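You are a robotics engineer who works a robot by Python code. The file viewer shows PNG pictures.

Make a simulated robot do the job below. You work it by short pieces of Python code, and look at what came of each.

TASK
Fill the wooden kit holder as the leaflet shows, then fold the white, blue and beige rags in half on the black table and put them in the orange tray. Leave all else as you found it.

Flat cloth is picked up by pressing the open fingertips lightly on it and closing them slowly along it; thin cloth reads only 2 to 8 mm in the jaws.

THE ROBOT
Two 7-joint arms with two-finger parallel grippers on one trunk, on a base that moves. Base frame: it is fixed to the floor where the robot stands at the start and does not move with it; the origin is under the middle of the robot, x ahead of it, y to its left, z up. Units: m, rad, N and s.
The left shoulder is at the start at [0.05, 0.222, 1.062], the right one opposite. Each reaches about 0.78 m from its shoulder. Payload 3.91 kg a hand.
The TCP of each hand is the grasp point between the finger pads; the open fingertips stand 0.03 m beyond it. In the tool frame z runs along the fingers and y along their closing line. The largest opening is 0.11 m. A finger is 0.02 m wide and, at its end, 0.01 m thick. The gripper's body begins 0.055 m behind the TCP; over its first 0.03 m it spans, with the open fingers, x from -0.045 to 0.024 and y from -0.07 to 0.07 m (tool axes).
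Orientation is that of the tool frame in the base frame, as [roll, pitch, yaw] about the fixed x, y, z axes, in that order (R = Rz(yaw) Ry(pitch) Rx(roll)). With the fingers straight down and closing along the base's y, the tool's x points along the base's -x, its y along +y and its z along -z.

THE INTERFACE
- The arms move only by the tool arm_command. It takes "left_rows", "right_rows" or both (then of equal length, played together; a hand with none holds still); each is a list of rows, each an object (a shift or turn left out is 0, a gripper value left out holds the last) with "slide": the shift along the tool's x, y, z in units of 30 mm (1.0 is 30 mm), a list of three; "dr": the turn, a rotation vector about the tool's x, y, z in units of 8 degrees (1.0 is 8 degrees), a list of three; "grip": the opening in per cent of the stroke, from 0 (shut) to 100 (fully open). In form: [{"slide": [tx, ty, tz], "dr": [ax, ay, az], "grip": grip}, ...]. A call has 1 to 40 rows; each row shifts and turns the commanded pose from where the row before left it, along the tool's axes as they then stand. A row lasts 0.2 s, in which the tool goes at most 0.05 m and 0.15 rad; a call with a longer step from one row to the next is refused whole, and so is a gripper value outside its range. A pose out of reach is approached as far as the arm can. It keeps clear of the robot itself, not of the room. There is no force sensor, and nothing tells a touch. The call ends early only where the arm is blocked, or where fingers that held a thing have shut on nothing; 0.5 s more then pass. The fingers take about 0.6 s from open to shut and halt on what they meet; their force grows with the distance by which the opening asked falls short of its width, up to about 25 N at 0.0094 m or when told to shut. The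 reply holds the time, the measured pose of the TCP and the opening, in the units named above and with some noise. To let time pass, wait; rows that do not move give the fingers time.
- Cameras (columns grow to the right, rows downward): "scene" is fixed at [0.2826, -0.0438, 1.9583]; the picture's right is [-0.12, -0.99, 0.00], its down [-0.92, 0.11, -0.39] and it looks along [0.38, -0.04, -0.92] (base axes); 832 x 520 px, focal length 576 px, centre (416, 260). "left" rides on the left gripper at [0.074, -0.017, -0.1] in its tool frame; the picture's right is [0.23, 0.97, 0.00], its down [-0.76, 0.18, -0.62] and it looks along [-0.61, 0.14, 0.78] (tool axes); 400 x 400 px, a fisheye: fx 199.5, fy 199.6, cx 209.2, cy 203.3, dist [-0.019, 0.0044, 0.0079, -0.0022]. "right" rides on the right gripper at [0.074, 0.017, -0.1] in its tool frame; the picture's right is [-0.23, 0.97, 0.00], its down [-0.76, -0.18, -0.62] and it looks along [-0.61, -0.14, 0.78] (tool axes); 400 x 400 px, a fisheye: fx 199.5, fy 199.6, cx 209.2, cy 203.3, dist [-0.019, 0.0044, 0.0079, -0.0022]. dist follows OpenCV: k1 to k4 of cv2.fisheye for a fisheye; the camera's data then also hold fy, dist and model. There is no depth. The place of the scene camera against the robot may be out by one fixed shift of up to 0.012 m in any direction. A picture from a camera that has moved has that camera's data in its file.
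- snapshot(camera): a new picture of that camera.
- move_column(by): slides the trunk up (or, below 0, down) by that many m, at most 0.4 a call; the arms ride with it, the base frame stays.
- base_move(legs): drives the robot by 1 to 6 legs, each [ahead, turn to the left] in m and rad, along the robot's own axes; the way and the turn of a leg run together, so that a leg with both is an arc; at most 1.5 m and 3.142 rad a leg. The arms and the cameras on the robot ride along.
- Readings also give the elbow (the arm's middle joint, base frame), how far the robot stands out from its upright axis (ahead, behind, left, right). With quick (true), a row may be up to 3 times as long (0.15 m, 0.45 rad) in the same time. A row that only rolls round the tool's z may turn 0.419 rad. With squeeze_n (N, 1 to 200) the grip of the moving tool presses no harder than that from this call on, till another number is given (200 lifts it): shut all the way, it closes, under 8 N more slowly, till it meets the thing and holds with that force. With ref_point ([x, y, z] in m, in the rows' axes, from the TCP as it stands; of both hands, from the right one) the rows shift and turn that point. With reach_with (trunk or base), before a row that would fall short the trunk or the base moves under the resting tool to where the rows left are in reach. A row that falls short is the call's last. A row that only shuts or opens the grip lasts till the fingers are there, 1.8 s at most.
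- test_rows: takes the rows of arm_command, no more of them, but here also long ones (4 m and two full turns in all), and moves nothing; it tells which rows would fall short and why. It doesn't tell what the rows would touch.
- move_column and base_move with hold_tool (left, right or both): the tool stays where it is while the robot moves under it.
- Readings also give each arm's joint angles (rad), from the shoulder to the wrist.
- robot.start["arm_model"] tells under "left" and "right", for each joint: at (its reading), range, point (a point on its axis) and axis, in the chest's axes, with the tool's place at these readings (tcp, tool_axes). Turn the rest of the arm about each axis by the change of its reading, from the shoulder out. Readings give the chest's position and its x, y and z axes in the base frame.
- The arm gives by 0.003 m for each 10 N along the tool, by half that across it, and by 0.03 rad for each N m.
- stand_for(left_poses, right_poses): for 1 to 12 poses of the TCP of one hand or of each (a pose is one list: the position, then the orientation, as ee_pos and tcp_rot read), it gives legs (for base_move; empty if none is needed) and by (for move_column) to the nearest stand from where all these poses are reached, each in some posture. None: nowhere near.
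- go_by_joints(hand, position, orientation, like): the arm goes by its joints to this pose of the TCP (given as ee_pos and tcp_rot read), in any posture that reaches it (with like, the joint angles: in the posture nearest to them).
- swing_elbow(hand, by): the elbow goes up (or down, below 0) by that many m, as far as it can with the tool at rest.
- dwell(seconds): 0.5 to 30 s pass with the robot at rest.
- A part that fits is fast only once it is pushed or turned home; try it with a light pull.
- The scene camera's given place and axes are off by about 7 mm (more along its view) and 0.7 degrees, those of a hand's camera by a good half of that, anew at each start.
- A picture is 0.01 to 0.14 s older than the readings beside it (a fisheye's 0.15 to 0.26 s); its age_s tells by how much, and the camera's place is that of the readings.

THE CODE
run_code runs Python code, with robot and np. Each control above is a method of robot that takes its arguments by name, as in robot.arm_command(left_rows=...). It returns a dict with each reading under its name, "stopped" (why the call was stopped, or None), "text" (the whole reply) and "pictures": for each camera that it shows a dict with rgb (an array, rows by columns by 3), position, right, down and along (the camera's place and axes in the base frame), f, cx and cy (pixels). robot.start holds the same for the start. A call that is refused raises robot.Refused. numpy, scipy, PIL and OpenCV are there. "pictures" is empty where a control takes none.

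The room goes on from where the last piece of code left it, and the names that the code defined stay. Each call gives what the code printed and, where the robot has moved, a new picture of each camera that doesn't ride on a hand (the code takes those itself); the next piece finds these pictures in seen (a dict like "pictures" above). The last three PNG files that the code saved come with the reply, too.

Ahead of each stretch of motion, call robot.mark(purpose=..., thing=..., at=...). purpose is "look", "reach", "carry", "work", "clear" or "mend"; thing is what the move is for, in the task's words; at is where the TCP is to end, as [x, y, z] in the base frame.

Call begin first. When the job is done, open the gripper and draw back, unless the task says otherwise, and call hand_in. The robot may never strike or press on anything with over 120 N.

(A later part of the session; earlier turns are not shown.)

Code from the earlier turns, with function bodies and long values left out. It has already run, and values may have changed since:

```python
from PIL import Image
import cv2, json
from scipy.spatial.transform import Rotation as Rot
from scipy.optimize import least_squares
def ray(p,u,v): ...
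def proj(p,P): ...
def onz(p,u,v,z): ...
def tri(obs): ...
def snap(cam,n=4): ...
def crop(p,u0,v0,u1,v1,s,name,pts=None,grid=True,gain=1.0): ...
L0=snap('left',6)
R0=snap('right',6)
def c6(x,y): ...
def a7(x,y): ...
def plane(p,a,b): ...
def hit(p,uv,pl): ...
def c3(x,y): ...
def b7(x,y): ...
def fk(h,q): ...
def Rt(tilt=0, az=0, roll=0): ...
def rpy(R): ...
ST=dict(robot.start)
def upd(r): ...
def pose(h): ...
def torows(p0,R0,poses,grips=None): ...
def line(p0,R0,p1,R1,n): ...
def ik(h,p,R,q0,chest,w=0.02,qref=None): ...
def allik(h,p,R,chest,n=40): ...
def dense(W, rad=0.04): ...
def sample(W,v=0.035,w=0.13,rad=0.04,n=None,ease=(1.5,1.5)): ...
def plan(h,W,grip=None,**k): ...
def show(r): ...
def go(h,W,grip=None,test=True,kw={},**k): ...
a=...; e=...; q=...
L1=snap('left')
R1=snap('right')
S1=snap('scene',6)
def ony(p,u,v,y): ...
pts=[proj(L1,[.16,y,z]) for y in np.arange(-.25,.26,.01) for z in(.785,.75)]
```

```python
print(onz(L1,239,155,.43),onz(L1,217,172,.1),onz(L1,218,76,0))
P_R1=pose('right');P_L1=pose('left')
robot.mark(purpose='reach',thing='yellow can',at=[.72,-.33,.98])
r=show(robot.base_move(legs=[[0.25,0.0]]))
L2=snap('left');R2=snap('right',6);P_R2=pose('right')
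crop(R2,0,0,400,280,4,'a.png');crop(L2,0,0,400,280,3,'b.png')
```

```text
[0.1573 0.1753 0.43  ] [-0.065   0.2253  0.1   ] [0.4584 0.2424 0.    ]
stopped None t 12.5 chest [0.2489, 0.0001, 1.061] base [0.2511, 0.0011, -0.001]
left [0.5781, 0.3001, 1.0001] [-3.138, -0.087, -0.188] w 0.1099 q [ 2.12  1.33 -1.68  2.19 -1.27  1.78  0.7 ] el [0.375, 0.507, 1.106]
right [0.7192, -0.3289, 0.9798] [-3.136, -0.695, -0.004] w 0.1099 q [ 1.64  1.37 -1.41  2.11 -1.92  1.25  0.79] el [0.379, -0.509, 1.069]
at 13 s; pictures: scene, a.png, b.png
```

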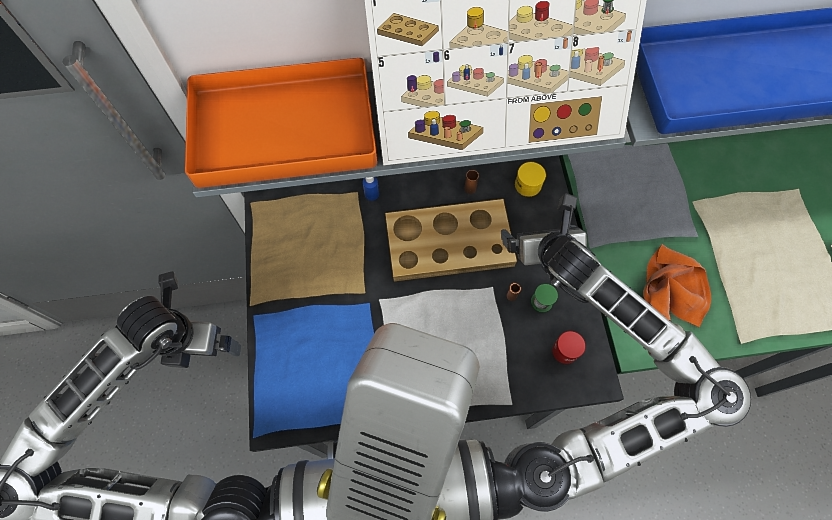

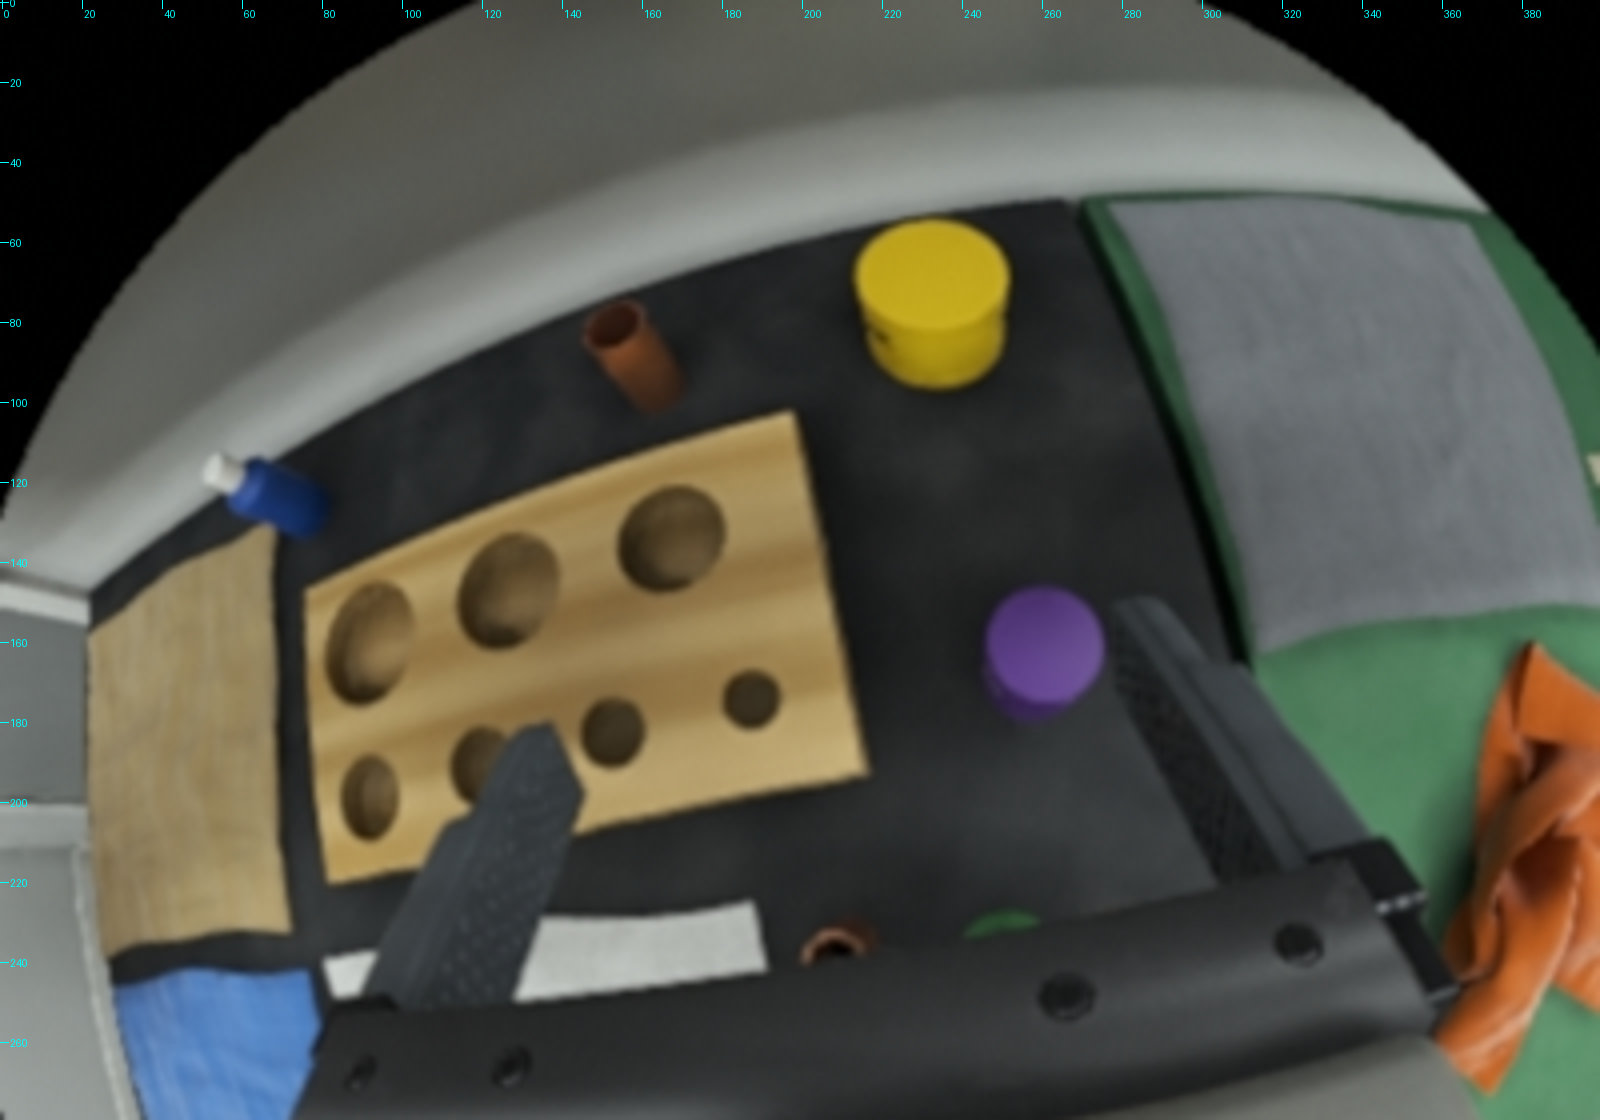

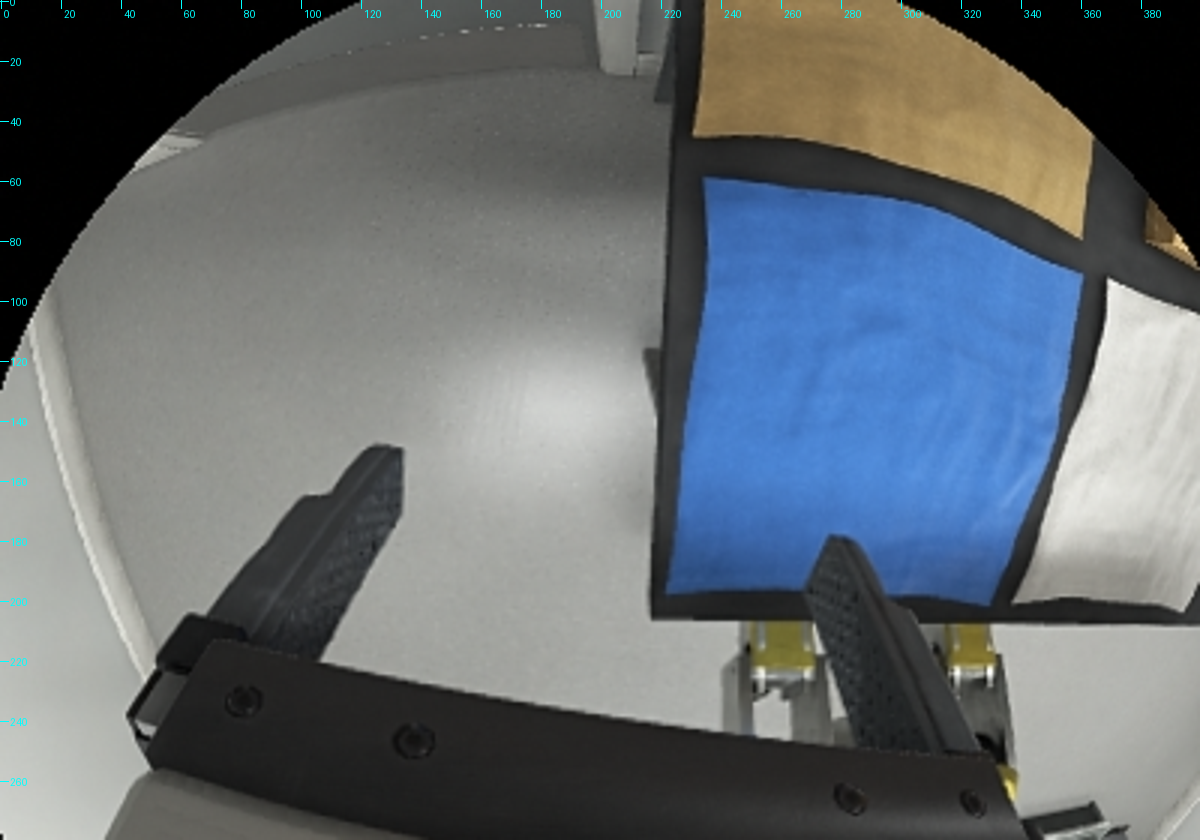

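```python
from scipy.ndimage import map_coordinates, gaussian_filter1d
def camaxes(p): return np.array([p['right'],p['down'],p['along']]).T
def corr(p,c):
    # c: shift (camera axes) and small turn (camera axes)
    A=camaxes(p);U,_,Vt=np.linalg.svd(A);A=U@Vt;q=dict(p)
    q['position']=np.array(p['position'])+A@c[:3];B=A@Rot.from_rotvec(c[3:6]).as_matrix()
    q['right'],q['down'],q['along']=B.T;return q
def circ(c,n=48):
    a=np.linspace(0,2*np.pi,n,endpoint=False);return np.c_[c[0]+c[3]*np.cos(a),c[1]+c[3]*np.sin(a),np.full(n,c[2])]
def edges(p,c,rng_=3.0,n=48,mask=None,thr=4):
    uv=proj(p,circ(c,n));t=np.roll(uv,-1,0)-np.roll(uv,1,0);nr=np.c_[t[:,1],-t[:,0]];nr/=np.linalg.norm(nr,axis=1)[:,None]
    s=np.arange(-rng_-1,rng_+1.01,.25);img=p['rgb'].astype(float);out=[]
    for k in range(n):
        pts=uv[k]+s[:,None]*nr[k]
        if pts.min()<1 or pts[:,0].max()>img.shape[1]-2 or pts[:,1].max()>img.shape[0]-2: continue
        if mask is not None and mask[pts[:,1].round().astype(int),pts[:,0].round().astype(int)].any(): continue
        pr=np.stack([map_coordinates(img[...,j],[pts[:,1],pts[:,0]],order=1) for j in range(3)],1)
        g=np.linalg.norm(gaussian_filter1d(pr,2.5,axis=0,order=1,mode='nearest'),axis=1)*4
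        i=4+np.argmax(g[4:-4])
        if i in(4,len(s)-5) or g[i]<thr: continue
        d=(g[i-1]-g[i+1])/(2*(g[i-1]-2*g[i]+g[i+1]));out.append(uv[k]+(s[i]+d*.25)*nr[k])
    return np.array(out).reshape(-1,2)
def rays(p,uv):
    uv=np.atleast_2d(uv)
    if p.get('model')=='fisheye':
        x=(uv[:,0]-p['cx'])/p['f'];y=(uv[:,1]-p['cy'])/p['fy'];td=np.hypot(x,y);k=p['dist'];t=td.copy()
        for _ in range(4): t-=(t*(1+k[0]*t**2+k[1]*t**4+k[2]*t**6+k[3]*t**8)-td)/(1+3*k[0]*t**2+5*k[1]*t**4+7*k[2]*t**6+9*k[3]*t**8)
        s=np.sin(t)/np.maximum(td,1e-9);d=np.c_[x*s,y*s,np.cos(t)]
    else: d=np.c_[(uv[:,0]-p['cx'])/p['f'],(uv[:,1]-p['cy'])/p['f'],np.ones(len(uv))]
    return d@camaxes(p).T
def onzs(p,uv,z):
    d=rays(p,uv);o=np.array(p['position']);return o+d*((z-o[2])/d[:,2])[:,None]
def cres(p,uv,c):
    # pixel distance of edge points from the projected circle
    X=onzs(p,uv,c[2]);a=np.arctan2(X[:,1]-c[1],X[:,0]-c[0])
    f=lambda a:proj(p,np.c_[c[0]+c[3]*np.cos(a),c[1]+c[3]*np.sin(a),np.full(len(a),c[2])])
    u=f(a);t=f(a+.01)-u;nr=np.c_[t[:,1],-t[:,0]];nr/=np.linalg.norm(nr,axis=1)[:,None]
    return ((uv-u)*nr).sum(1)
def r4(x,y): return (x/4-.5,y/4-.5)
def h2(x,y): return ((x%800)/2-.5,y/2-.5)
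pts={ # hand-picked centres and corners
'h1':[('S1',c6(287,469)),('R2',r4(370,643)),('R1',h2(994,136))],
'h2':[('S1',c6(513,442)),('R2',r4(509,591)),('R1',h2(1054,106))],
'h3':[('S1',c6(724,416)),('R2',r4(671,538)),('R1',h2(1118,82))],
'h4':[('S1',c6(291,658)),('R2',r4(370,797)),('R1',h2(984,184))],
'h5':[('S1',c6(481,634)),('R1',h2(1034,159))],
'h6':[('S1',c6(660,612)),('R2',r4(613,733)),('R1',h2(1087,136))],
'h7':[('S1',c6(823,593)),('R2',r4(751,699)),('R1',h2(1141,117))],
'yellow':[('S1',c6(1032,142)),('R2',r4(932,275))],
'red':[('S1',c6(1270,1167)),('R1',h2(1309,298)),('L0',a7(110,467))],
'green':[('S1',c6(1119,865)),('R1',h2(1244,177)),('L0',a7(235,760))],
'purple':[('S1',c6(1138,541)),('R2',r4(1045,645)),('R1',h2(1250,77)),('L0',a7(258,1012))],
'pipeB':[('S1',c6(675,151)),('R2',r4(615,325)),('R1',h2(1103,24))],
'pipeS':[('S1',c6(932,829)),('R1',h2(1166,175)),('L0',a7(367,839))],
'cNR':[('S1',c6(942,667)),('R2',r4(870,775))],'cFR':[('S1',c6(862,292)),('R2',r4(795,410)),('R1',h2(1167,45))],
'cFL':[('S1',c6(150,379)),('R2',r4(303,590))],'cNL':[('S1',c6(199,762)),('R2',r4(328,885))],
'wFR':[('S1',c6(799,822)),('R2',r4(754,901)),('R1',h2(1139,190)),('L0',a7(522,840))],
'wFL':[('S1',c6(113,896)),('R2',r4(323,958)),('R1',h2(947,265)),('L0',a7(1176,974)),('L2',(1107/3-.5,277/3-.5))],
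'wNR':[('S1',(512,404.5)),('R1',h2(1172,457)),('L0',a7(469,113)),('R0',(130+862/6-.5,130+200/6-.5)),('L2',(1186/3-.5,613/3-.5))],
'wNL':[('S1',(388.5,418.5)),('L0',a7(1334,185)),('R0',(130+1502/6-.5,130+120/6-.5)),('L2',(1012/3-.5,603/3-.5))],
'bFR':[('S1',c6(60,917)),('R2',r4(309,969)),('L0',a7(1238,966)),('L2',(1083/3-.5,274/3-.5))],
'gNR':[('S1',c6(35,858)),('R2',r4(292,934)),('L0',a7(1247,1021)),('L2',(1083/3-.5,241/3-.5))],
'gNL':[('S1',(249.5,305)),('R2',r4(106,958)),('L2',(693/3-.5,137/3-.5))],
'bNR':[('S1',(378.5,422)),('L0',(201.4,95.5)),('R0',(130+1532/6-.5,130+100/6-.5)),('L2',(992/3-.5,606/3-.5))],
}
IM=dict(S1=S1,R0=R0,R1=R1,R2=R2,L0=L0,L1=L1,L2=L2)
names=list(pts);X0=np.array([tri([(IM[i],*uv) for i,uv in pts[n]])[0] for n in names])
sig={'S':np.r_[.005,.005,.008,[.008]*3],'R':np.r_[[.0025]*3,[.0045]*3],'L':np.r_[[.0025]*3,[.0045]*3]}
flat=[i for i,n in enumerate(names) if n[0] in 'wbg' and n[1] in 'NF'];top=[i for i,n in enumerate(names) if n[0]=='h' or n[0]=='c']
def res(x):
    C=dict(S=x[:6],R=x[6:12],L=x[12:18]);X=x[18:].reshape(-1,3);cs={k:corr(v,C[k[0]]) for k,v in IM.items()};r=[]
    for n,P in zip(names,X):
        for i,uv in pts[n]: r+=list((proj(cs[i],P)-uv)/.4)
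    for k in C: r+=list(C[k]/sig[k])
    r+=list((X[flat,2]-X[flat,2].mean())/.0005)+list((X[top,2]-X[top,2].mean())/.0002)
    return np.array(r)
s=least_squares(res,np.r_[np.zeros(18),X0.ravel()],loss='soft_l1',x_scale=.01)
sd=np.sqrt(np.diag(np.linalg.inv(s.jac.T@s.jac)))
print(s.x[:18].reshape(3,6),sd[:18].reshape(3,6),np.sqrt(np.mean(s.fun**2)),sep='\n')
CC=dict(S=s.x[:6],R=s.x[6:12],L=s.x[12:18]);PX=dict(zip(names,s.x[18:].reshape(-1,3)))
for n,e in zip(names,sd[18:].reshape(-1,3)): print(n,PX[n],e)
```

```text
[[ 0.0014 -0.001   0.0007  0.0008 -0.0005  0.0046]
 [ 0.0017  0.0011  0.0041  0.0059  0.0047 -0.0025]
 [ 0.0026  0.0002  0.0045  0.0037 -0.0018  0.0027]]
[[0.0043 0.004  0.0027 0.0032 0.0033 0.0019]
 [0.001  0.0013 0.0023 0.0026 0.0025 0.0014]
 [0.0011 0.0016 0.0021 0.003  0.0021 0.0017]]
0.7125971553184893
h1 [ 0.8449 -0.091   0.8025] [0.0011 0.0009 0.0027]
h2 [ 0.8458 -0.1762  0.8025] [0.0011 0.0008 0.0027]
h3 [ 0.8471 -0.2556  0.8025] [0.0012 0.0008 0.0027]
h4 [ 0.7693 -0.0839  0.8025] [0.001  0.0008 0.0027]
h5 [ 0.7701 -0.1537  0.8025] [0.0012 0.0009 0.0027]
h6 [ 0.7708 -0.2192  0.8025] [0.001  0.0007 0.0027]
h7 [ 0.7718 -0.2788  0.8025] [0.0011 0.0007 0.0027]
yellow [ 0.9367 -0.3858  0.8237] [0.0046 0.0014 0.0065]
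red [ 0.536  -0.3854  0.8281] [0.0011 0.0009 0.0028]
green [ 0.6488 -0.36    0.8222] [0.0013 0.0008 0.0027]
purple [ 0.766  -0.3898  0.8293] [0.0012 0.0007 0.0028]
pipeB [ 0.9451 -0.2499  0.8323] [0.002  0.0009 0.0033]
pipeS [ 0.6695 -0.2979  0.8228] [0.0012 0.0007 0.0026]
cNR [ 0.735  -0.3188  0.8025] [0.0012 0.001  0.0027]
cFR [ 0.893  -0.3162  0.8025] [0.0013 0.0008 0.0027]
cFL [ 0.8888 -0.0437  0.8025] [0.0012 0.0013 0.0027]
cNL [ 0.7324 -0.0463  0.8025] [0.001  0.0009 0.0027]
wFR [ 0.6937 -0.2607  0.7784] [0.001  0.0007 0.0024]
wFL [ 0.6951 -0.0104  0.7795] [0.0009 0.0007 0.0025]
wNR [ 0.44   -0.256   0.7785] [0.0008 0.0005 0.0023]
wNL [ 0.4421 -0.0052  0.7784] [0.0006 0.0008 0.0024]
bFR [0.6898 0.0092 0.7777] [0.0008 0.0007 0.0025]
gNR [0.7116 0.0155 0.7787] [0.0008 0.0008 0.0024]
gNL [0.7141 0.2665 0.7782] [0.0007 0.0008 0.0024]
bNR [0.4377 0.0136 0.7779] [0.0006 0.0006 0.0025]
at 13 s; pictures: none, as the robot has not moved
```

```python
def toolcam(p,P):
    t,R=P;q=dict(p);q['position']=R.T@(np.array(p['position'])-t)
    for k in('right','down','along'): q[k]=R.T@np.array(p[k])
    return q
TR=toolcam(R2,P_R2);TL=toolcam(L1,P_L1);print(TR['position'],TR['along'],TL['position'],TL['along'])
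def fpts(w=.055): return [[x,s*w,z] for s in(1,-1) for x in(.01,-.01) for z in(.03,.02,.01,0,-.01,-.02,-.03)]+[[.01,s*(w+.01),.03] for s in(1,-1)]
ims=[]
for T,src,c,boxes in[(TR,R0,CC['R'],[(95,170,165,240),(265,140,335,210)]),(TL,L1,CC['L'],[(80,140,150,210),(255,170,325,240)])]:
    T=corr(T,c);T['rgb']=src['rgb']
    ims.append(np.hstack([np.array(crop(T,*b,10,None,pts=proj(T,fpts()),gain=1.6)) for b in boxes]))
Image.fromarray(np.vstack(ims)).save('a.png')
```

```text
[ 0.0736  0.0171 -0.1003] [-0.6081 -0.1424  0.7809] [ 0.0723 -0.0166 -0.1005] [-0.6082  0.1427  0.7808]
at 13 s; pictures: a.png
```

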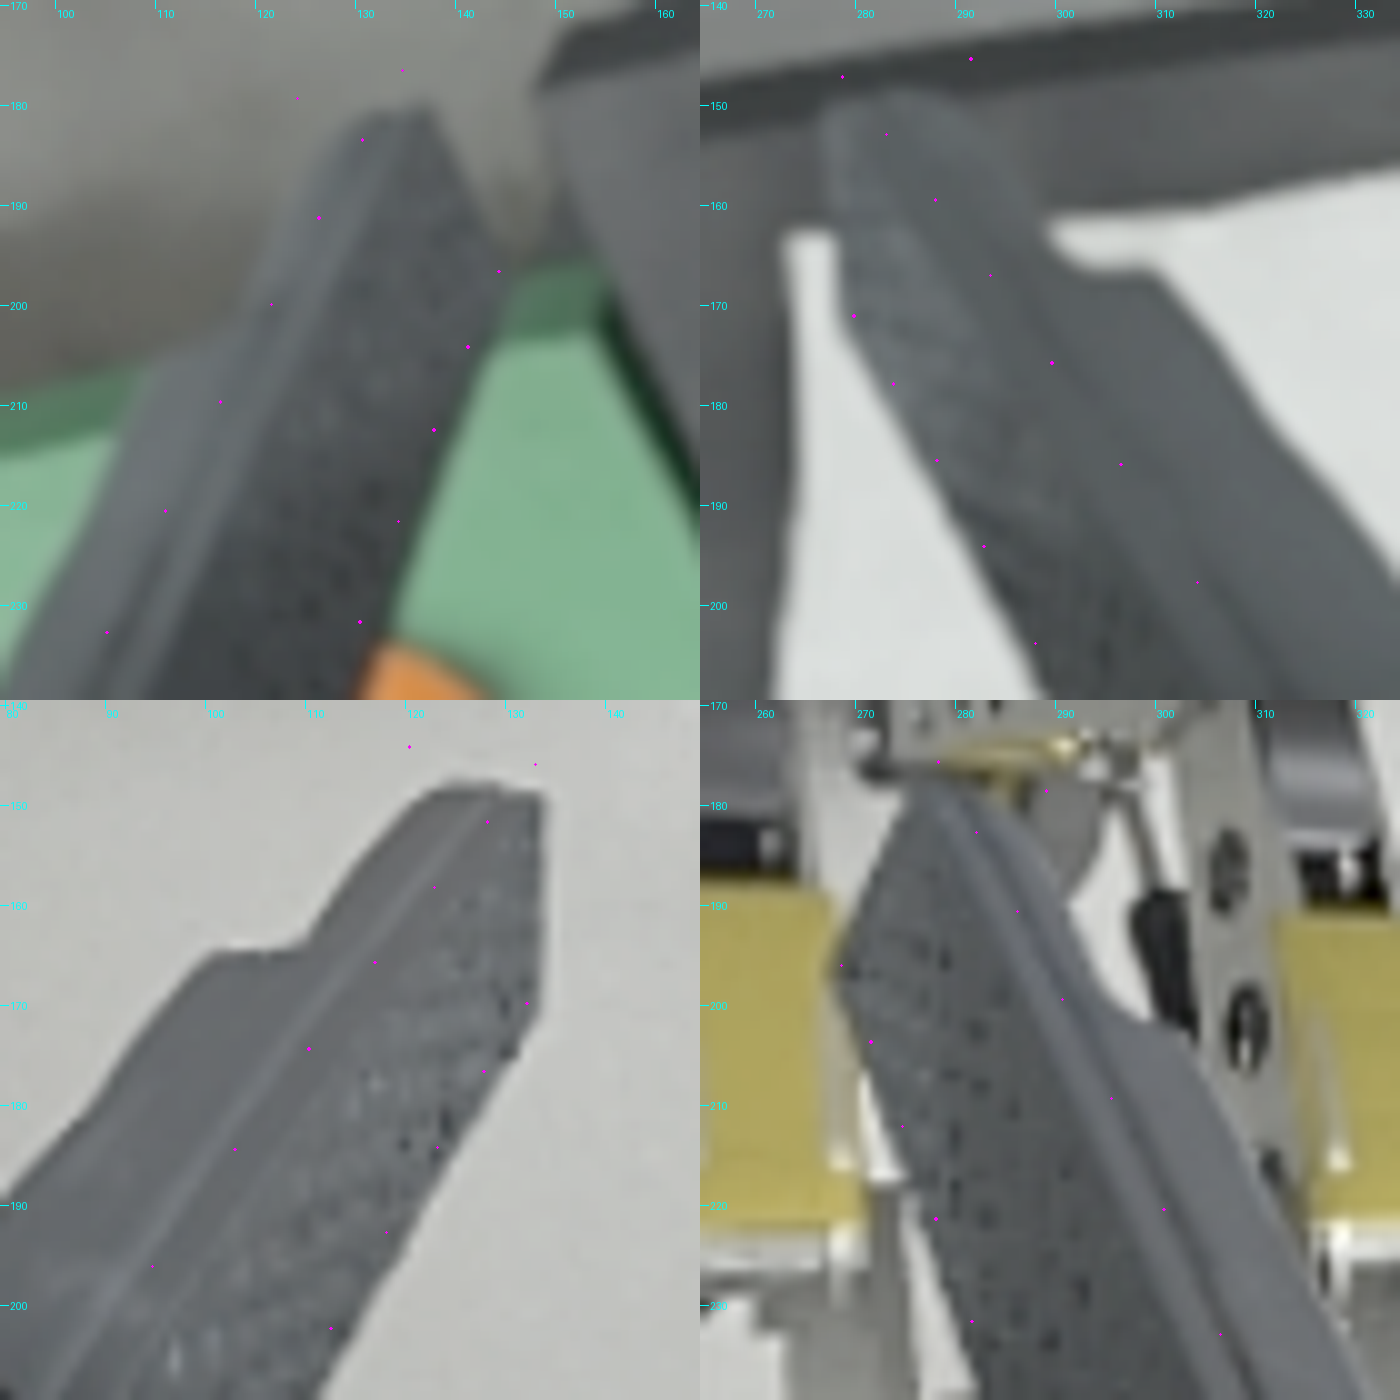

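```python
def snap(cam,n=4):
    rs=[robot.snapshot(camera=cam) for _ in range(n)];ps=[r['pictures'][cam] for r in rs];upd(rs[-1])
    p=dict(ps[-1]); p['rgb']=np.mean([q['rgb'].astype(float) for q in ps],0).round().astype(np.uint8)
    for k in ['position','right','down','along']: p[k]=np.mean([q[k] for q in ps],0)
    if cam!='scene':
        p['tool']=(np.mean([r[cam+'_ee_pos'] for r in rs],0),Rot.from_euler('xyz',[r[cam+'_tcp_rot'] for r in rs]).mean().as_matrix());p['w']=rs[-1][cam+'_width']
    return p
R2b=snap('right',6);L2b=snap('left',6);TR=toolcam(R2b,R2b['tool']);TL=toolcam(L2b,L2b['tool']);print(TR['position'],TL['position'],R2b['position']-R2['position'])
tips={'R':[((1,1),(137.5,180)),((-1,1),(143.7,197)),((1,-1),(277,149.5)),((-1,-1),(278.3,171))],'L':[((1,-1),(133.6,149)),((-1,-1),(133.1,171)),((1,1),(275.5,178.5)),((-1,1),(267,196.5))]}
print(proj(TR,[.01,.055,.03]),proj(TL,[.01,.055,.03]))
```

```text
Traceback (most recent call last):
  File "code16", line 9, in <module>
    R2b=snap('right',6);L2b=snap('left',6);TR=toolcam(R2b,R2b['tool']);TL=toolcam(L2b,L2b['tool']);print(TR['position'],TL['position'],R2b['position']-R2['position'])
  File "code16", line 7, in snap
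    p['tool']=(np.mean([r[cam+'_ee_pos'] for r in rs],0),Rot.from_euler('xyz',[r[cam+'_tcp_rot'] for r in rs]).mean().as_matrix());p['w']=rs[-1][cam+'_width']
                        ~^^^^^^^^^^^^^^^
KeyError: 'right_ee_pos'
at 13 s; pictures: none, as the robot has not moved
```

```python
def P_(d,h): return np.array(d[h+'_ee_pos']),Rot.from_euler('xyz',d[h+'_tcp_rot']).as_matrix()
for n,p,P in [('L0',L0,P_(robot.start,'left')),('L1',L1,P_L1),('L2',L2,pose('left')),('R0',R0,P_(robot.start,'right')),('R1',R1,P_R1),('R2',R2,P_R2)]:
    T=toolcam(p,P);print(n,p['position'],T['position'],T['right'],T['along'])
for i in range(3):
    r=robot.snapshot(camera='right');print(r['text'],r['pictures']['right']['position'],r['pictures']['right']['along'])
```

```text
L0 [0.3897 0.013  1.1305] [ 0.0751 -0.0175 -0.1004] [ 0.2295  0.9734 -0.0014] [-0.6058  0.144   0.7824]
L1 [0.3947 0.3036 1.1068] [ 0.0723 -0.0166 -0.1005] [0.2294 0.9733 0.0008] [-0.6082  0.1427  0.7808]
L2 [0.6432 0.3042 1.1067] [ 0.0722 -0.0166 -0.1006] [0.2285 0.9736 0.0004] [-0.6072  0.1421  0.7818]
R0 [ 0.2699 -0.3329  1.0796] [ 0.0736  0.0175 -0.1004] [-0.2248  0.9743  0.0004] [-0.606  -0.1401  0.783 ]
R1 [ 0.4622 -0.3471  1.1039] [ 0.0735  0.017  -0.1005] [-0.2253  0.9743  0.0024] [-0.6087 -0.1427  0.7804]
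R2 [ 0.7115 -0.3465  1.1039] [ 0.0736  0.0171 -0.1003] [-0.225   0.9743  0.0024] [-0.6081 -0.1424  0.7809]
taken [ 0.7115 -0.3465  1.1039] [ 0.0331  0.1466 -0.9886]
taken [ 0.7115 -0.3465  1.1039] [ 0.0331  0.1466 -0.9886]
taken [ 0.7115 -0.3465  1.1039] [ 0.0331  0.1466 -0.9886]
at 13 s; pictures: none, as the robot has not moved
```

```python
def snap(cam,n=4):
    ps=[robot.snapshot(camera=cam)['pictures'][cam] for _ in range(n)]
    p=dict(ps[-1]); p['rgb']=np.mean([q['rgb'].astype(float) for q in ps],0).round().astype(np.uint8)
    for k in ['position','right','down','along']: p[k]=np.mean([q[k] for q in ps],0)
    if cam!='scene': p['tool']=pose(cam);p['w']=ST[cam+'_width']
    return p
def nomcam(src,sg):
    q=dict(src);q['position']=np.array([.0737,sg*.0171,-.1004]);al=np.array([-.6075,-sg*.1420,.7815]);al/=np.linalg.norm(al)
    rt=np.cross([0,0,1.],al);rt*=-1/np.linalg.norm(rt);q['along']=al;q['right']=rt;q['down']=np.cross(al,rt);return q
TR=nomcam(R2,1);TL=nomcam(L1,-1);print(TR['right'],TR['down'],TL['right'])
tips={'R':[((1,-1),(137.5,180)),((-1,-1),(143.7,197)),((1,1),(277,149.5)),((-1,1),(278.3,171))],'L':[((1,-1),(133.6,149)),((-1,-1),(133.1,171)),((1,1),(275.5,178.5)),((-1,1),(267,196.5))]}
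print(proj(TR,[.01,.055,.03]),proj(TL,[.01,.055,.03]))
rad=dict(h1=.031,h2=.0275,h3=.024,h4=.021,h5=.0175,h6=.015,h7=.012,yellow=.029,red=.026,green=.0225,purple=.019,pipeB=.013,pipeS=.01)
CI={n:np.r_[PX[n],rad[n]] for n in rad}
def gmask(w=.11,T=None):
    T=corr(TR,CC['R']) if T is None else T
    m=np.zeros((400,400),np.uint8)
    cv2.fillPoly(m,[np.array([[0,399],[0,262],[75,250],[200,237],[325,208],[352,205],[399,230],[399,399]],np.int32)],1)
    for s_ in(1,-1):
        P=[[x,s_*(w/2+dy),z] for x in(-.011,.011) for z,t in((.031,.011),(0,.019),(-.055,.024)) for dy in(-.001,t)]
        cv2.fillConvexPoly(m,cv2.convexHull(proj(T,P).round().astype(np.int32)),1)
    return m>0
EO={}
def addedges(i,ns,rng_=2.5):
    p=corr(IM[i],CC[i[0]]);m=gmask(IM[i].get('w',.11)) if i[0]=='R' else None
    for n in ns:
        e=edges(p,CI[n],rng_,mask=m)
        if len(e)>8: EO[i,n]=e
H=['h%d'%i for i in range(1,8)]
addedges('S1',list(rad));addedges('R1',H+['red','green','purple','pipeS','pipeB']);addedges('R2',H+['yellow','purple','pipeB']);addedges('L0',['red','green','purple','pipeS'])
pn=[n for n in names if n not in rad]
PO={}  # per-picture pose corrections
def BA(verbose=True):
    global CC
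    cn=list(CI);ims=sorted({i for i,n in EO}|{i for n in pn for i,_ in pts[n]});hi=[i for i in ims if i[0]!='S']
    x0=np.r_[CC['S'],CC['R'],CC['L'],.009,np.ravel([CI[n] for n in cn]),np.ravel([PX[n] for n in pn]),np.ravel([PO.get(i,np.zeros(6)) for i in hi])]
    a=19;b=a+4*len(cn);c=b+3*len(pn)
    def un(x): return dict(S=x[:6],R=x[6:12],L=x[12:18]),dict(zip(cn,x[a:b].reshape(-1,4))),dict(zip(pn,x[b:c].reshape(-1,3))),dict(zip(hi,x[c:].reshape(-1,6)))
    def f(x):
        C,ci,px,po=un(x);cs={i:corr(IM[i],C[i[0]]+po.get(i,0)) for i in ims};r=[]
        for (i,n),e in EO.items(): r.append(cres(cs[i],e,ci[n])/.6)
        for n in pn:
            for i,uv in pts[n]: r.append((proj(cs[i],px[n])-uv)/.5)
        for k,T in(('R',TR),('L',TL)):
            T=corr(T,C[k])
            for (sx,sy),uv in tips[k]: r.append((proj(T,[sx*x[18],sy*.055,.03])-uv)/.7)
        for k in C: r.append(C[k]/sig[k])
        for i in hi: r.append(po[i]/np.r_[[.0005]*3,[.0012]*3])
        z=np.array([px[n][2] for n in pn if n[0]!='c']);r.append((z-z.mean())/.0005)
        z=np.array([px[n][2] for n in pn if n[0]=='c']+[ci[n][2] for n in H]);r.append((z-z.mean())/.0001)
        return np.concatenate(r)
    s=least_squares(f,x0,loss='cauchy',f_scale=1.5,x_scale=.01,max_nfev=25)
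    CC,ci,px,po=un(s.x);CI.update(ci);PX.update(px);PO.update(po)
    sd=np.sqrt(np.diag(np.linalg.pinv(s.jac.T@s.jac)))
    if verbose:
        print(s.x[:18].reshape(3,6),s.x[18],sd[6:12],np.median(abs(s.fun)),sep='\n')
        for n,e in zip(cn,sd[a:b].reshape(-1,4)): print(n,CI[n],e)
        print('rag z',np.mean([px[n][2] for n in pn if n[0]!='c']))
BA(False)
for i,n in list(EO): addedges(i,[n],1.5)
BA()
def cam(i): return corr(IM[i],CC[i[0]]+PO.get(i,0))
crop(cam('R2'),40,40,300,230,6,'a.png',pts=np.vstack([proj(cam('R2'),circ(CI[n])) for n in CI]))
```

```text
[-0.2276  0.9738 -0.    ] [-0.761  -0.1779 -0.6239] [ 0.2276  0.9738 -0.    ]
[279.6537 148.9691] [279.2296 178.0783]
[[-0.0005 -0.0042 -0.0015 -0.0007  0.0011  0.0062]
 [ 0.0024  0.0004  0.0014  0.0034  0.002  -0.    ]
 [ 0.0036  0.0003  0.0021  0.001  -0.0026  0.0014]]
0.009084305776927074
[0.0006 0.0005 0.0011 0.0021 0.0018 0.0019]
0.1923305573211911
h1 [ 0.8452 -0.0909  0.805   0.0315] [0.0008 0.0007 0.0011 0.0002]
h2 [ 0.846  -0.1759  0.805   0.0276] [0.0008 0.0006 0.0011 0.0001]
h3 [ 0.8469 -0.2559  0.805   0.0241] [0.0008 0.0006 0.0011 0.0001]
h4 [ 0.7694 -0.0838  0.805   0.0205] [0.0007 0.0006 0.0011 0.0001]
h5 [ 0.7702 -0.1537  0.805   0.0176] [0.0007 0.0006 0.0011 0.0002]
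h6 [ 0.7708 -0.2197  0.805   0.0146] [0.0006 0.0006 0.0011 0.0001]
h7 [ 0.7714 -0.2797  0.805   0.0116] [0.0006 0.0006 0.0011 0.0001]
yellow [ 0.9358 -0.3865  0.827   0.032 ] [0.0015 0.0008 0.002  0.0002]
red [ 0.5355 -0.3856  0.8316  0.0274] [0.0006 0.0006 0.0011 0.0001]
green [ 0.6474 -0.3593  0.8254  0.0239] [0.0006 0.0006 0.0011 0.0001]
purple [ 0.7656 -0.3904  0.8325  0.0205] [0.0007 0.0006 0.0012 0.0001]
pipeB [ 0.9438 -0.2503  0.8348  0.0116] [0.001  0.0007 0.0013 0.0001]
pipeS [ 0.6691 -0.2975  0.8249  0.0084] [0.0006 0.0005 0.0011 0.0001]
rag z 0.7805406400739202
at 13 s; pictures: a.png
```

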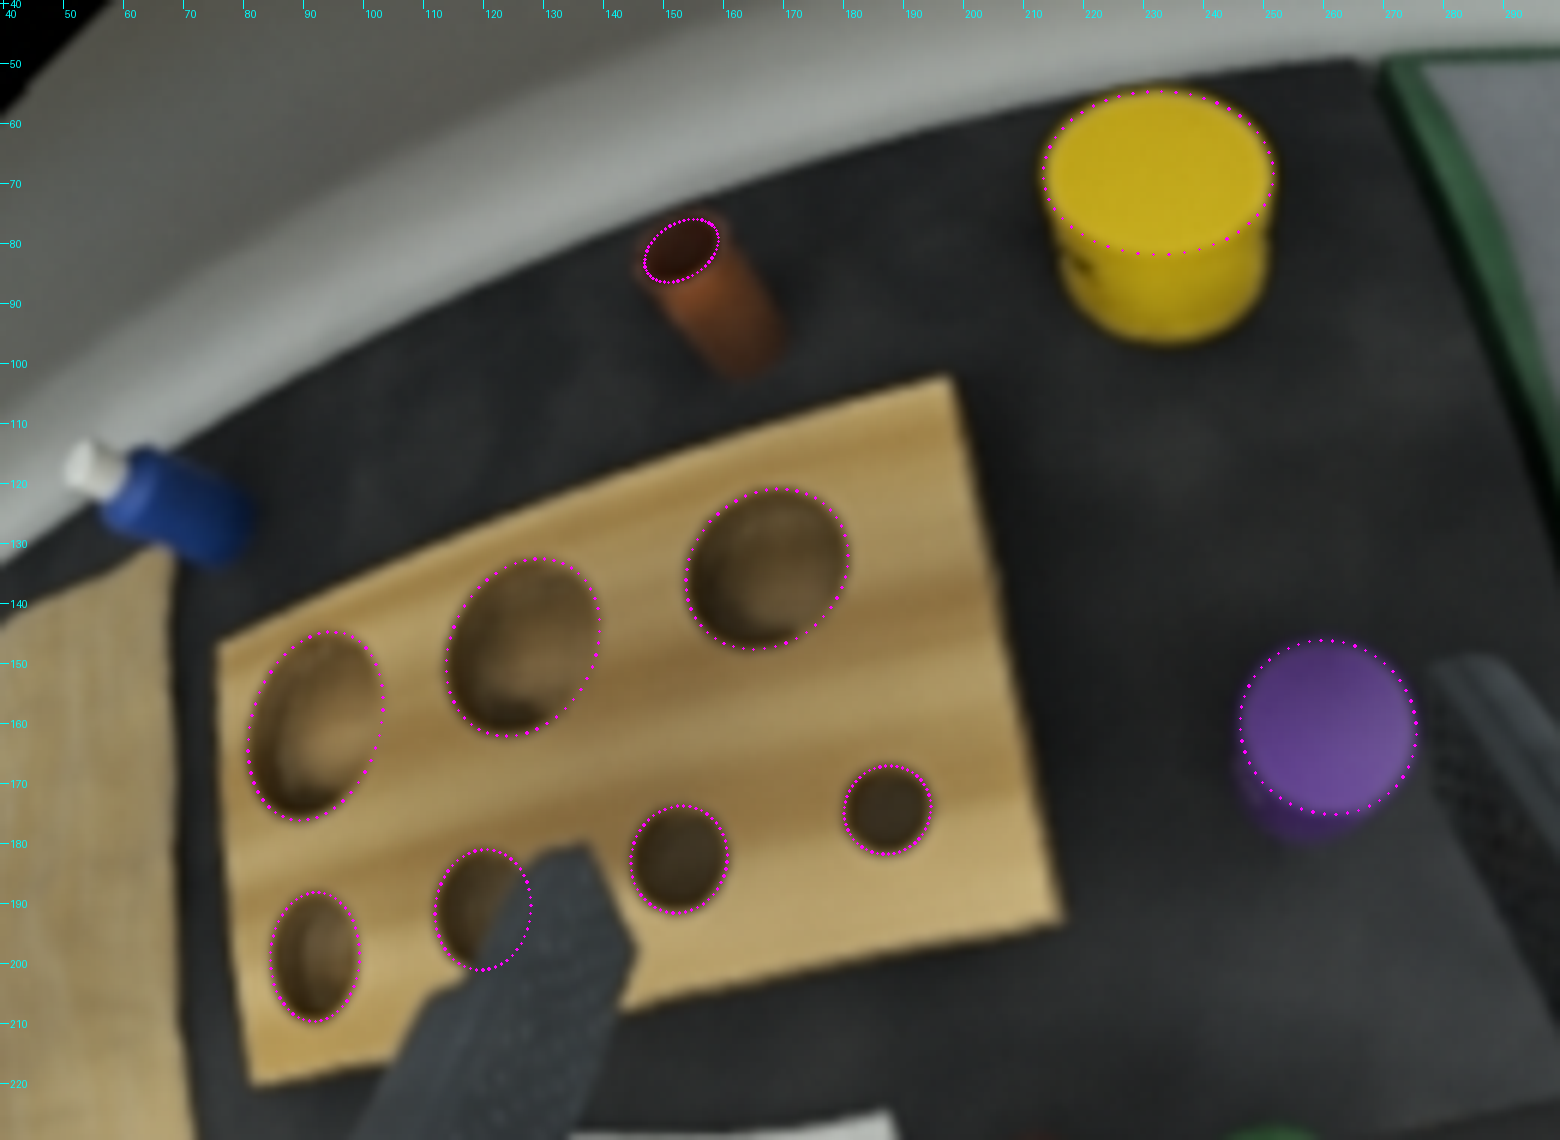

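```python
ZT=0.779
def boxd(P,lo,hi): return np.linalg.norm(np.maximum(np.maximum(np.array(lo)-P,P-np.array(hi)),0),axis=-1)
SHELF=([.803,-1.2,1.092],[1.05,.28,1.115]);LEAF=([.81,-.48,1.11],[1.05,-.04,1.6])
def clear(h,ps):
    sg=1 if h=='right' else -1;m={}
    for p,R in ps:
        for n,c,r in[('cam',[.08,sg*.017,-.108],.028),('wrist',[0,0,-.19],.055)]:
            P=p+R@np.array(c);d=min(boxd(P,*SHELF),boxd(P,*LEAF))-r;m[n]=min(m.get(n,9),round(float(d),3))
    return m
def go(h,W,grip=None,test=True,kw={},minc=.008,**k):
    ps=sample([pose(h)]+list(W),**k);c=clear(h,ps);print('rows',len(ps),'clearance',c)
    if min(c.values())<minc: print('NOT MOVED');return None
    rows=plan(h,W,grip,**k)
    if test:
        t=robot.test_rows(**{h+'_rows':rows})
        if 'would fall short: row' in t['text']: print('NOT MOVED',t['text']);return None
    return show(robot.arm_command(**{h+'_rows':rows},**kw))
for q in [(735,955),(1000,880),(1225,780)]:
    s1=cam('S1');print(hit(cam('R0'),b7(*q),plane(s1,c3(80,590),c3(1180,465))))
robot.mark(purpose='reach',thing='yellow can',at=[.921,-.3865,.836])
go('right',[([.765,-.36,.915],Rt(40,0,180)),([.875,-.3865,.875],Rt(40,0,180))],grip=82)
IM['R3']=snap('right',5)
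crop(cam('R3'),0,0,400,280,4,'a.png',pts=np.vstack([proj(cam('R3'),circ(CI[n])) for n in CI]))
```

```text
[ 0.8121 -0.2246  1.0955]
[ 0.8096 -0.1264  1.0984]
[ 0.8097 -0.0288  1.0969]
rows 8 clearance {'cam': 0.027, 'wrist': 0.032}
stopped None t 14.5 chest [0.2494, 0.0001, 1.0607] base [0.2524, 0.0007, 0.005]
left [0.5786, 0.3002, 1.0002] [-3.138, -0.089, -0.188] w 0.1099 q [ 2.12  1.33 -1.67  2.19 -1.27  1.78  0.7 ] el [0.376, 0.507, 1.106]
right [0.876, -0.3866, 0.8752] [-3.135, -0.7, -0.004] w 0.0899 q [ 1.45  1.   -1.52  1.34 -1.9   0.85  0.45] el [0.476, -0.462, 1.041]
at 14 s; pictures: scene, a.png
```

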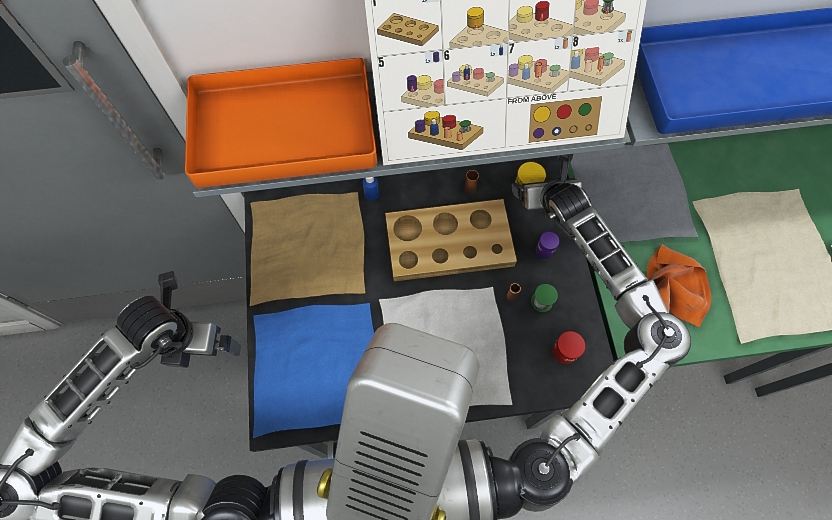

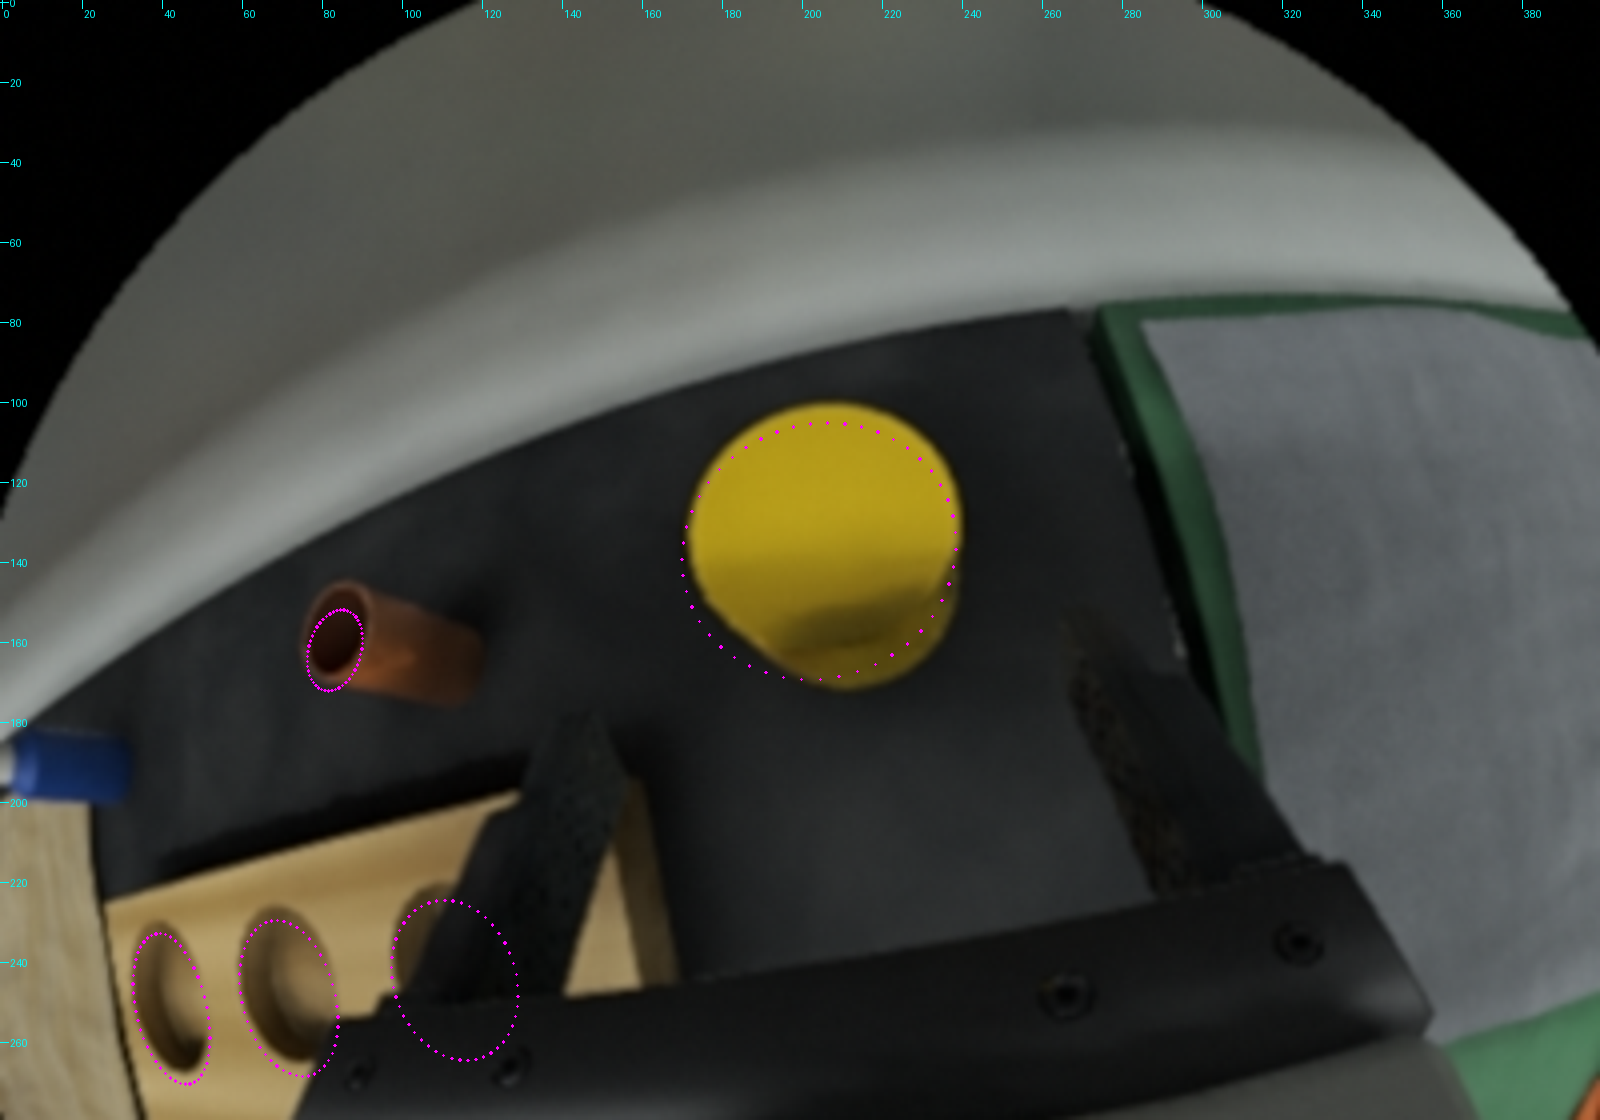

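```python
old=IM['R3'];new=snap('right',5);print(old['position'],new['position'],old['age_s'],new['age_s'],old['along'],new['along'])
print(np.abs(old['rgb'].astype(float)-new['rgb']).max(),np.abs(old['rgb'].astype(float)-new['rgb']).mean())
IM['R3']=new
print(toolcam(new,pose('right'))['position'])
crop(cam('R3'),0,60,300,280,5,'a.png',pts=np.vstack([proj(cam('R3'),circ(CI[n])) for n in CI]),gain=1.5)
```

```text
[ 0.8676 -0.4041  0.9993] [ 0.8676 -0.4041  0.9993] 0.222 0.222 [ 0.038   0.1474 -0.9883] [ 0.038   0.1474 -0.9883]
5.0 1.0287958333333334
[ 0.0736  0.0169 -0.1004]
at 14 s; pictures: a.png
```

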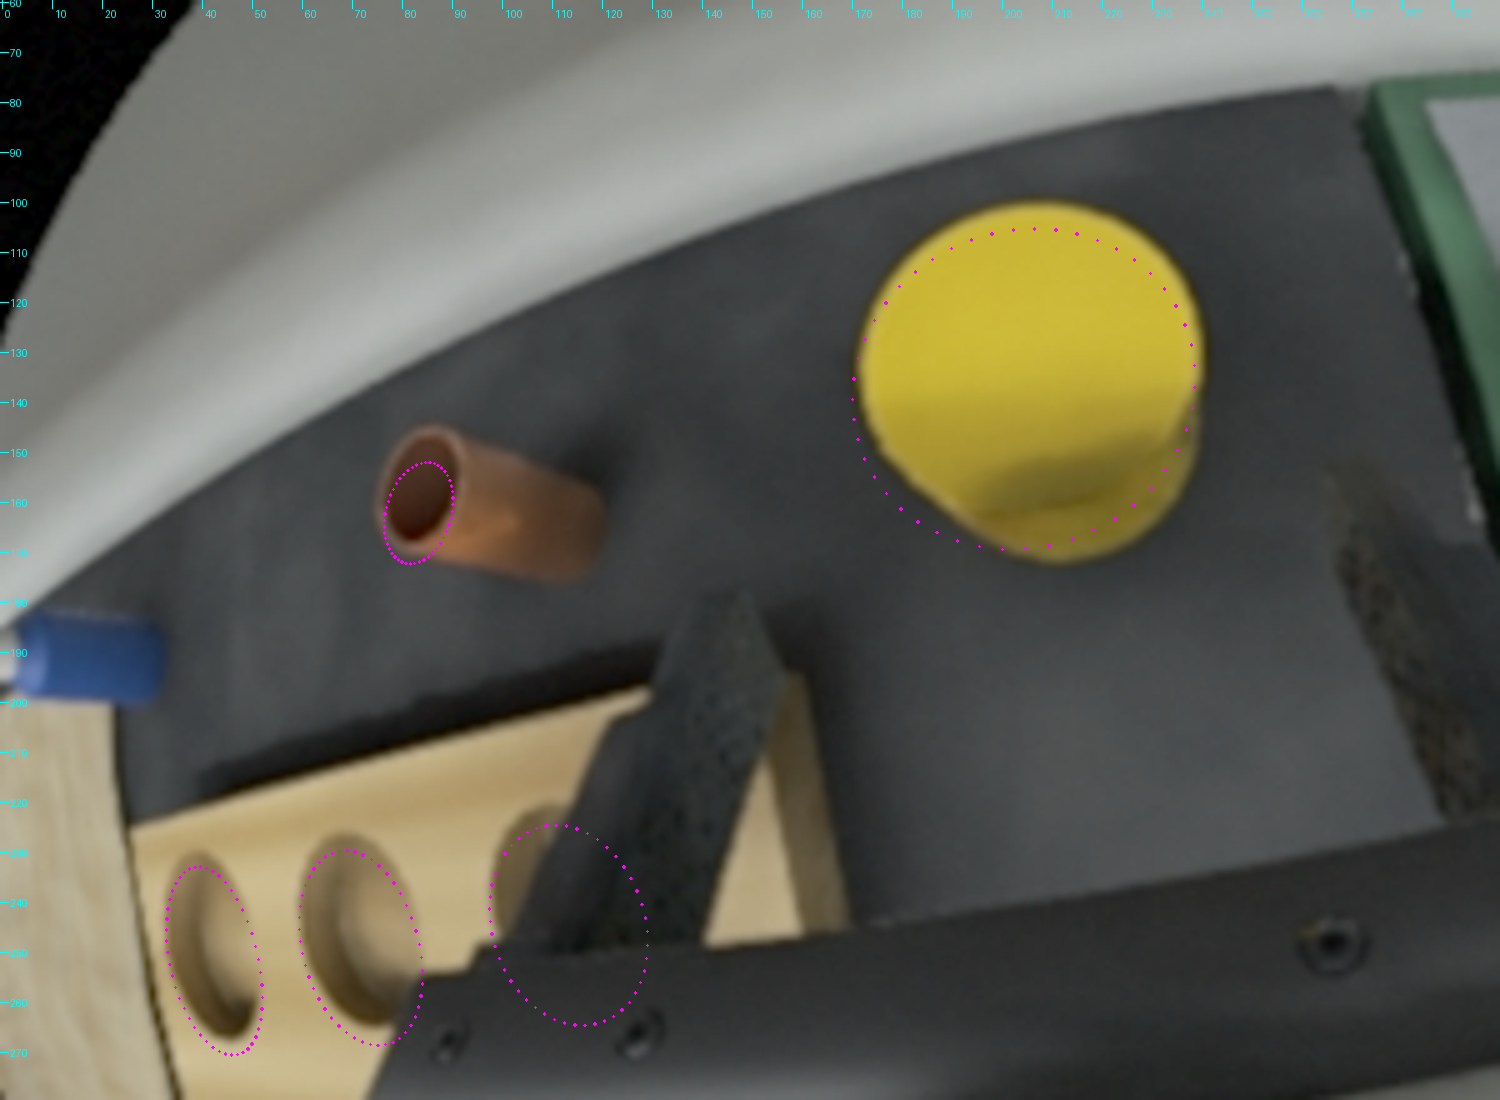

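```python
show(robot.dwell(seconds=0.5))
IM['R3']=snap('right',5);print(IM['R3']['position'])
crop(cam('R3'),0,60,300,280,5,'a.png',pts=np.vstack([proj(cam('R3'),circ(CI[n])) for n in CI]),gain=1.5)
```

```text
stopped None t 15.0 chest [0.2494, 0.0001, 1.0607] base [0.2524, 0.0007, 0.005]
left [0.5786, 0.3002, 1.0002] [-3.138, -0.089, -0.188] w 0.1099 q [ 2.12  1.33 -1.68  2.19 -1.27  1.78  0.7 ] el [0.376, 0.507, 1.106]
right [0.8758, -0.3864, 0.8752] [-3.136, -0.702, -0.004] w 0.0899 q [ 1.45  1.   -1.52  1.34 -1.9   0.85  0.45] el [0.475, -0.462, 1.041]
[ 0.8672 -0.4038  0.9993]
at 15 s; pictures: scene, a.png
```

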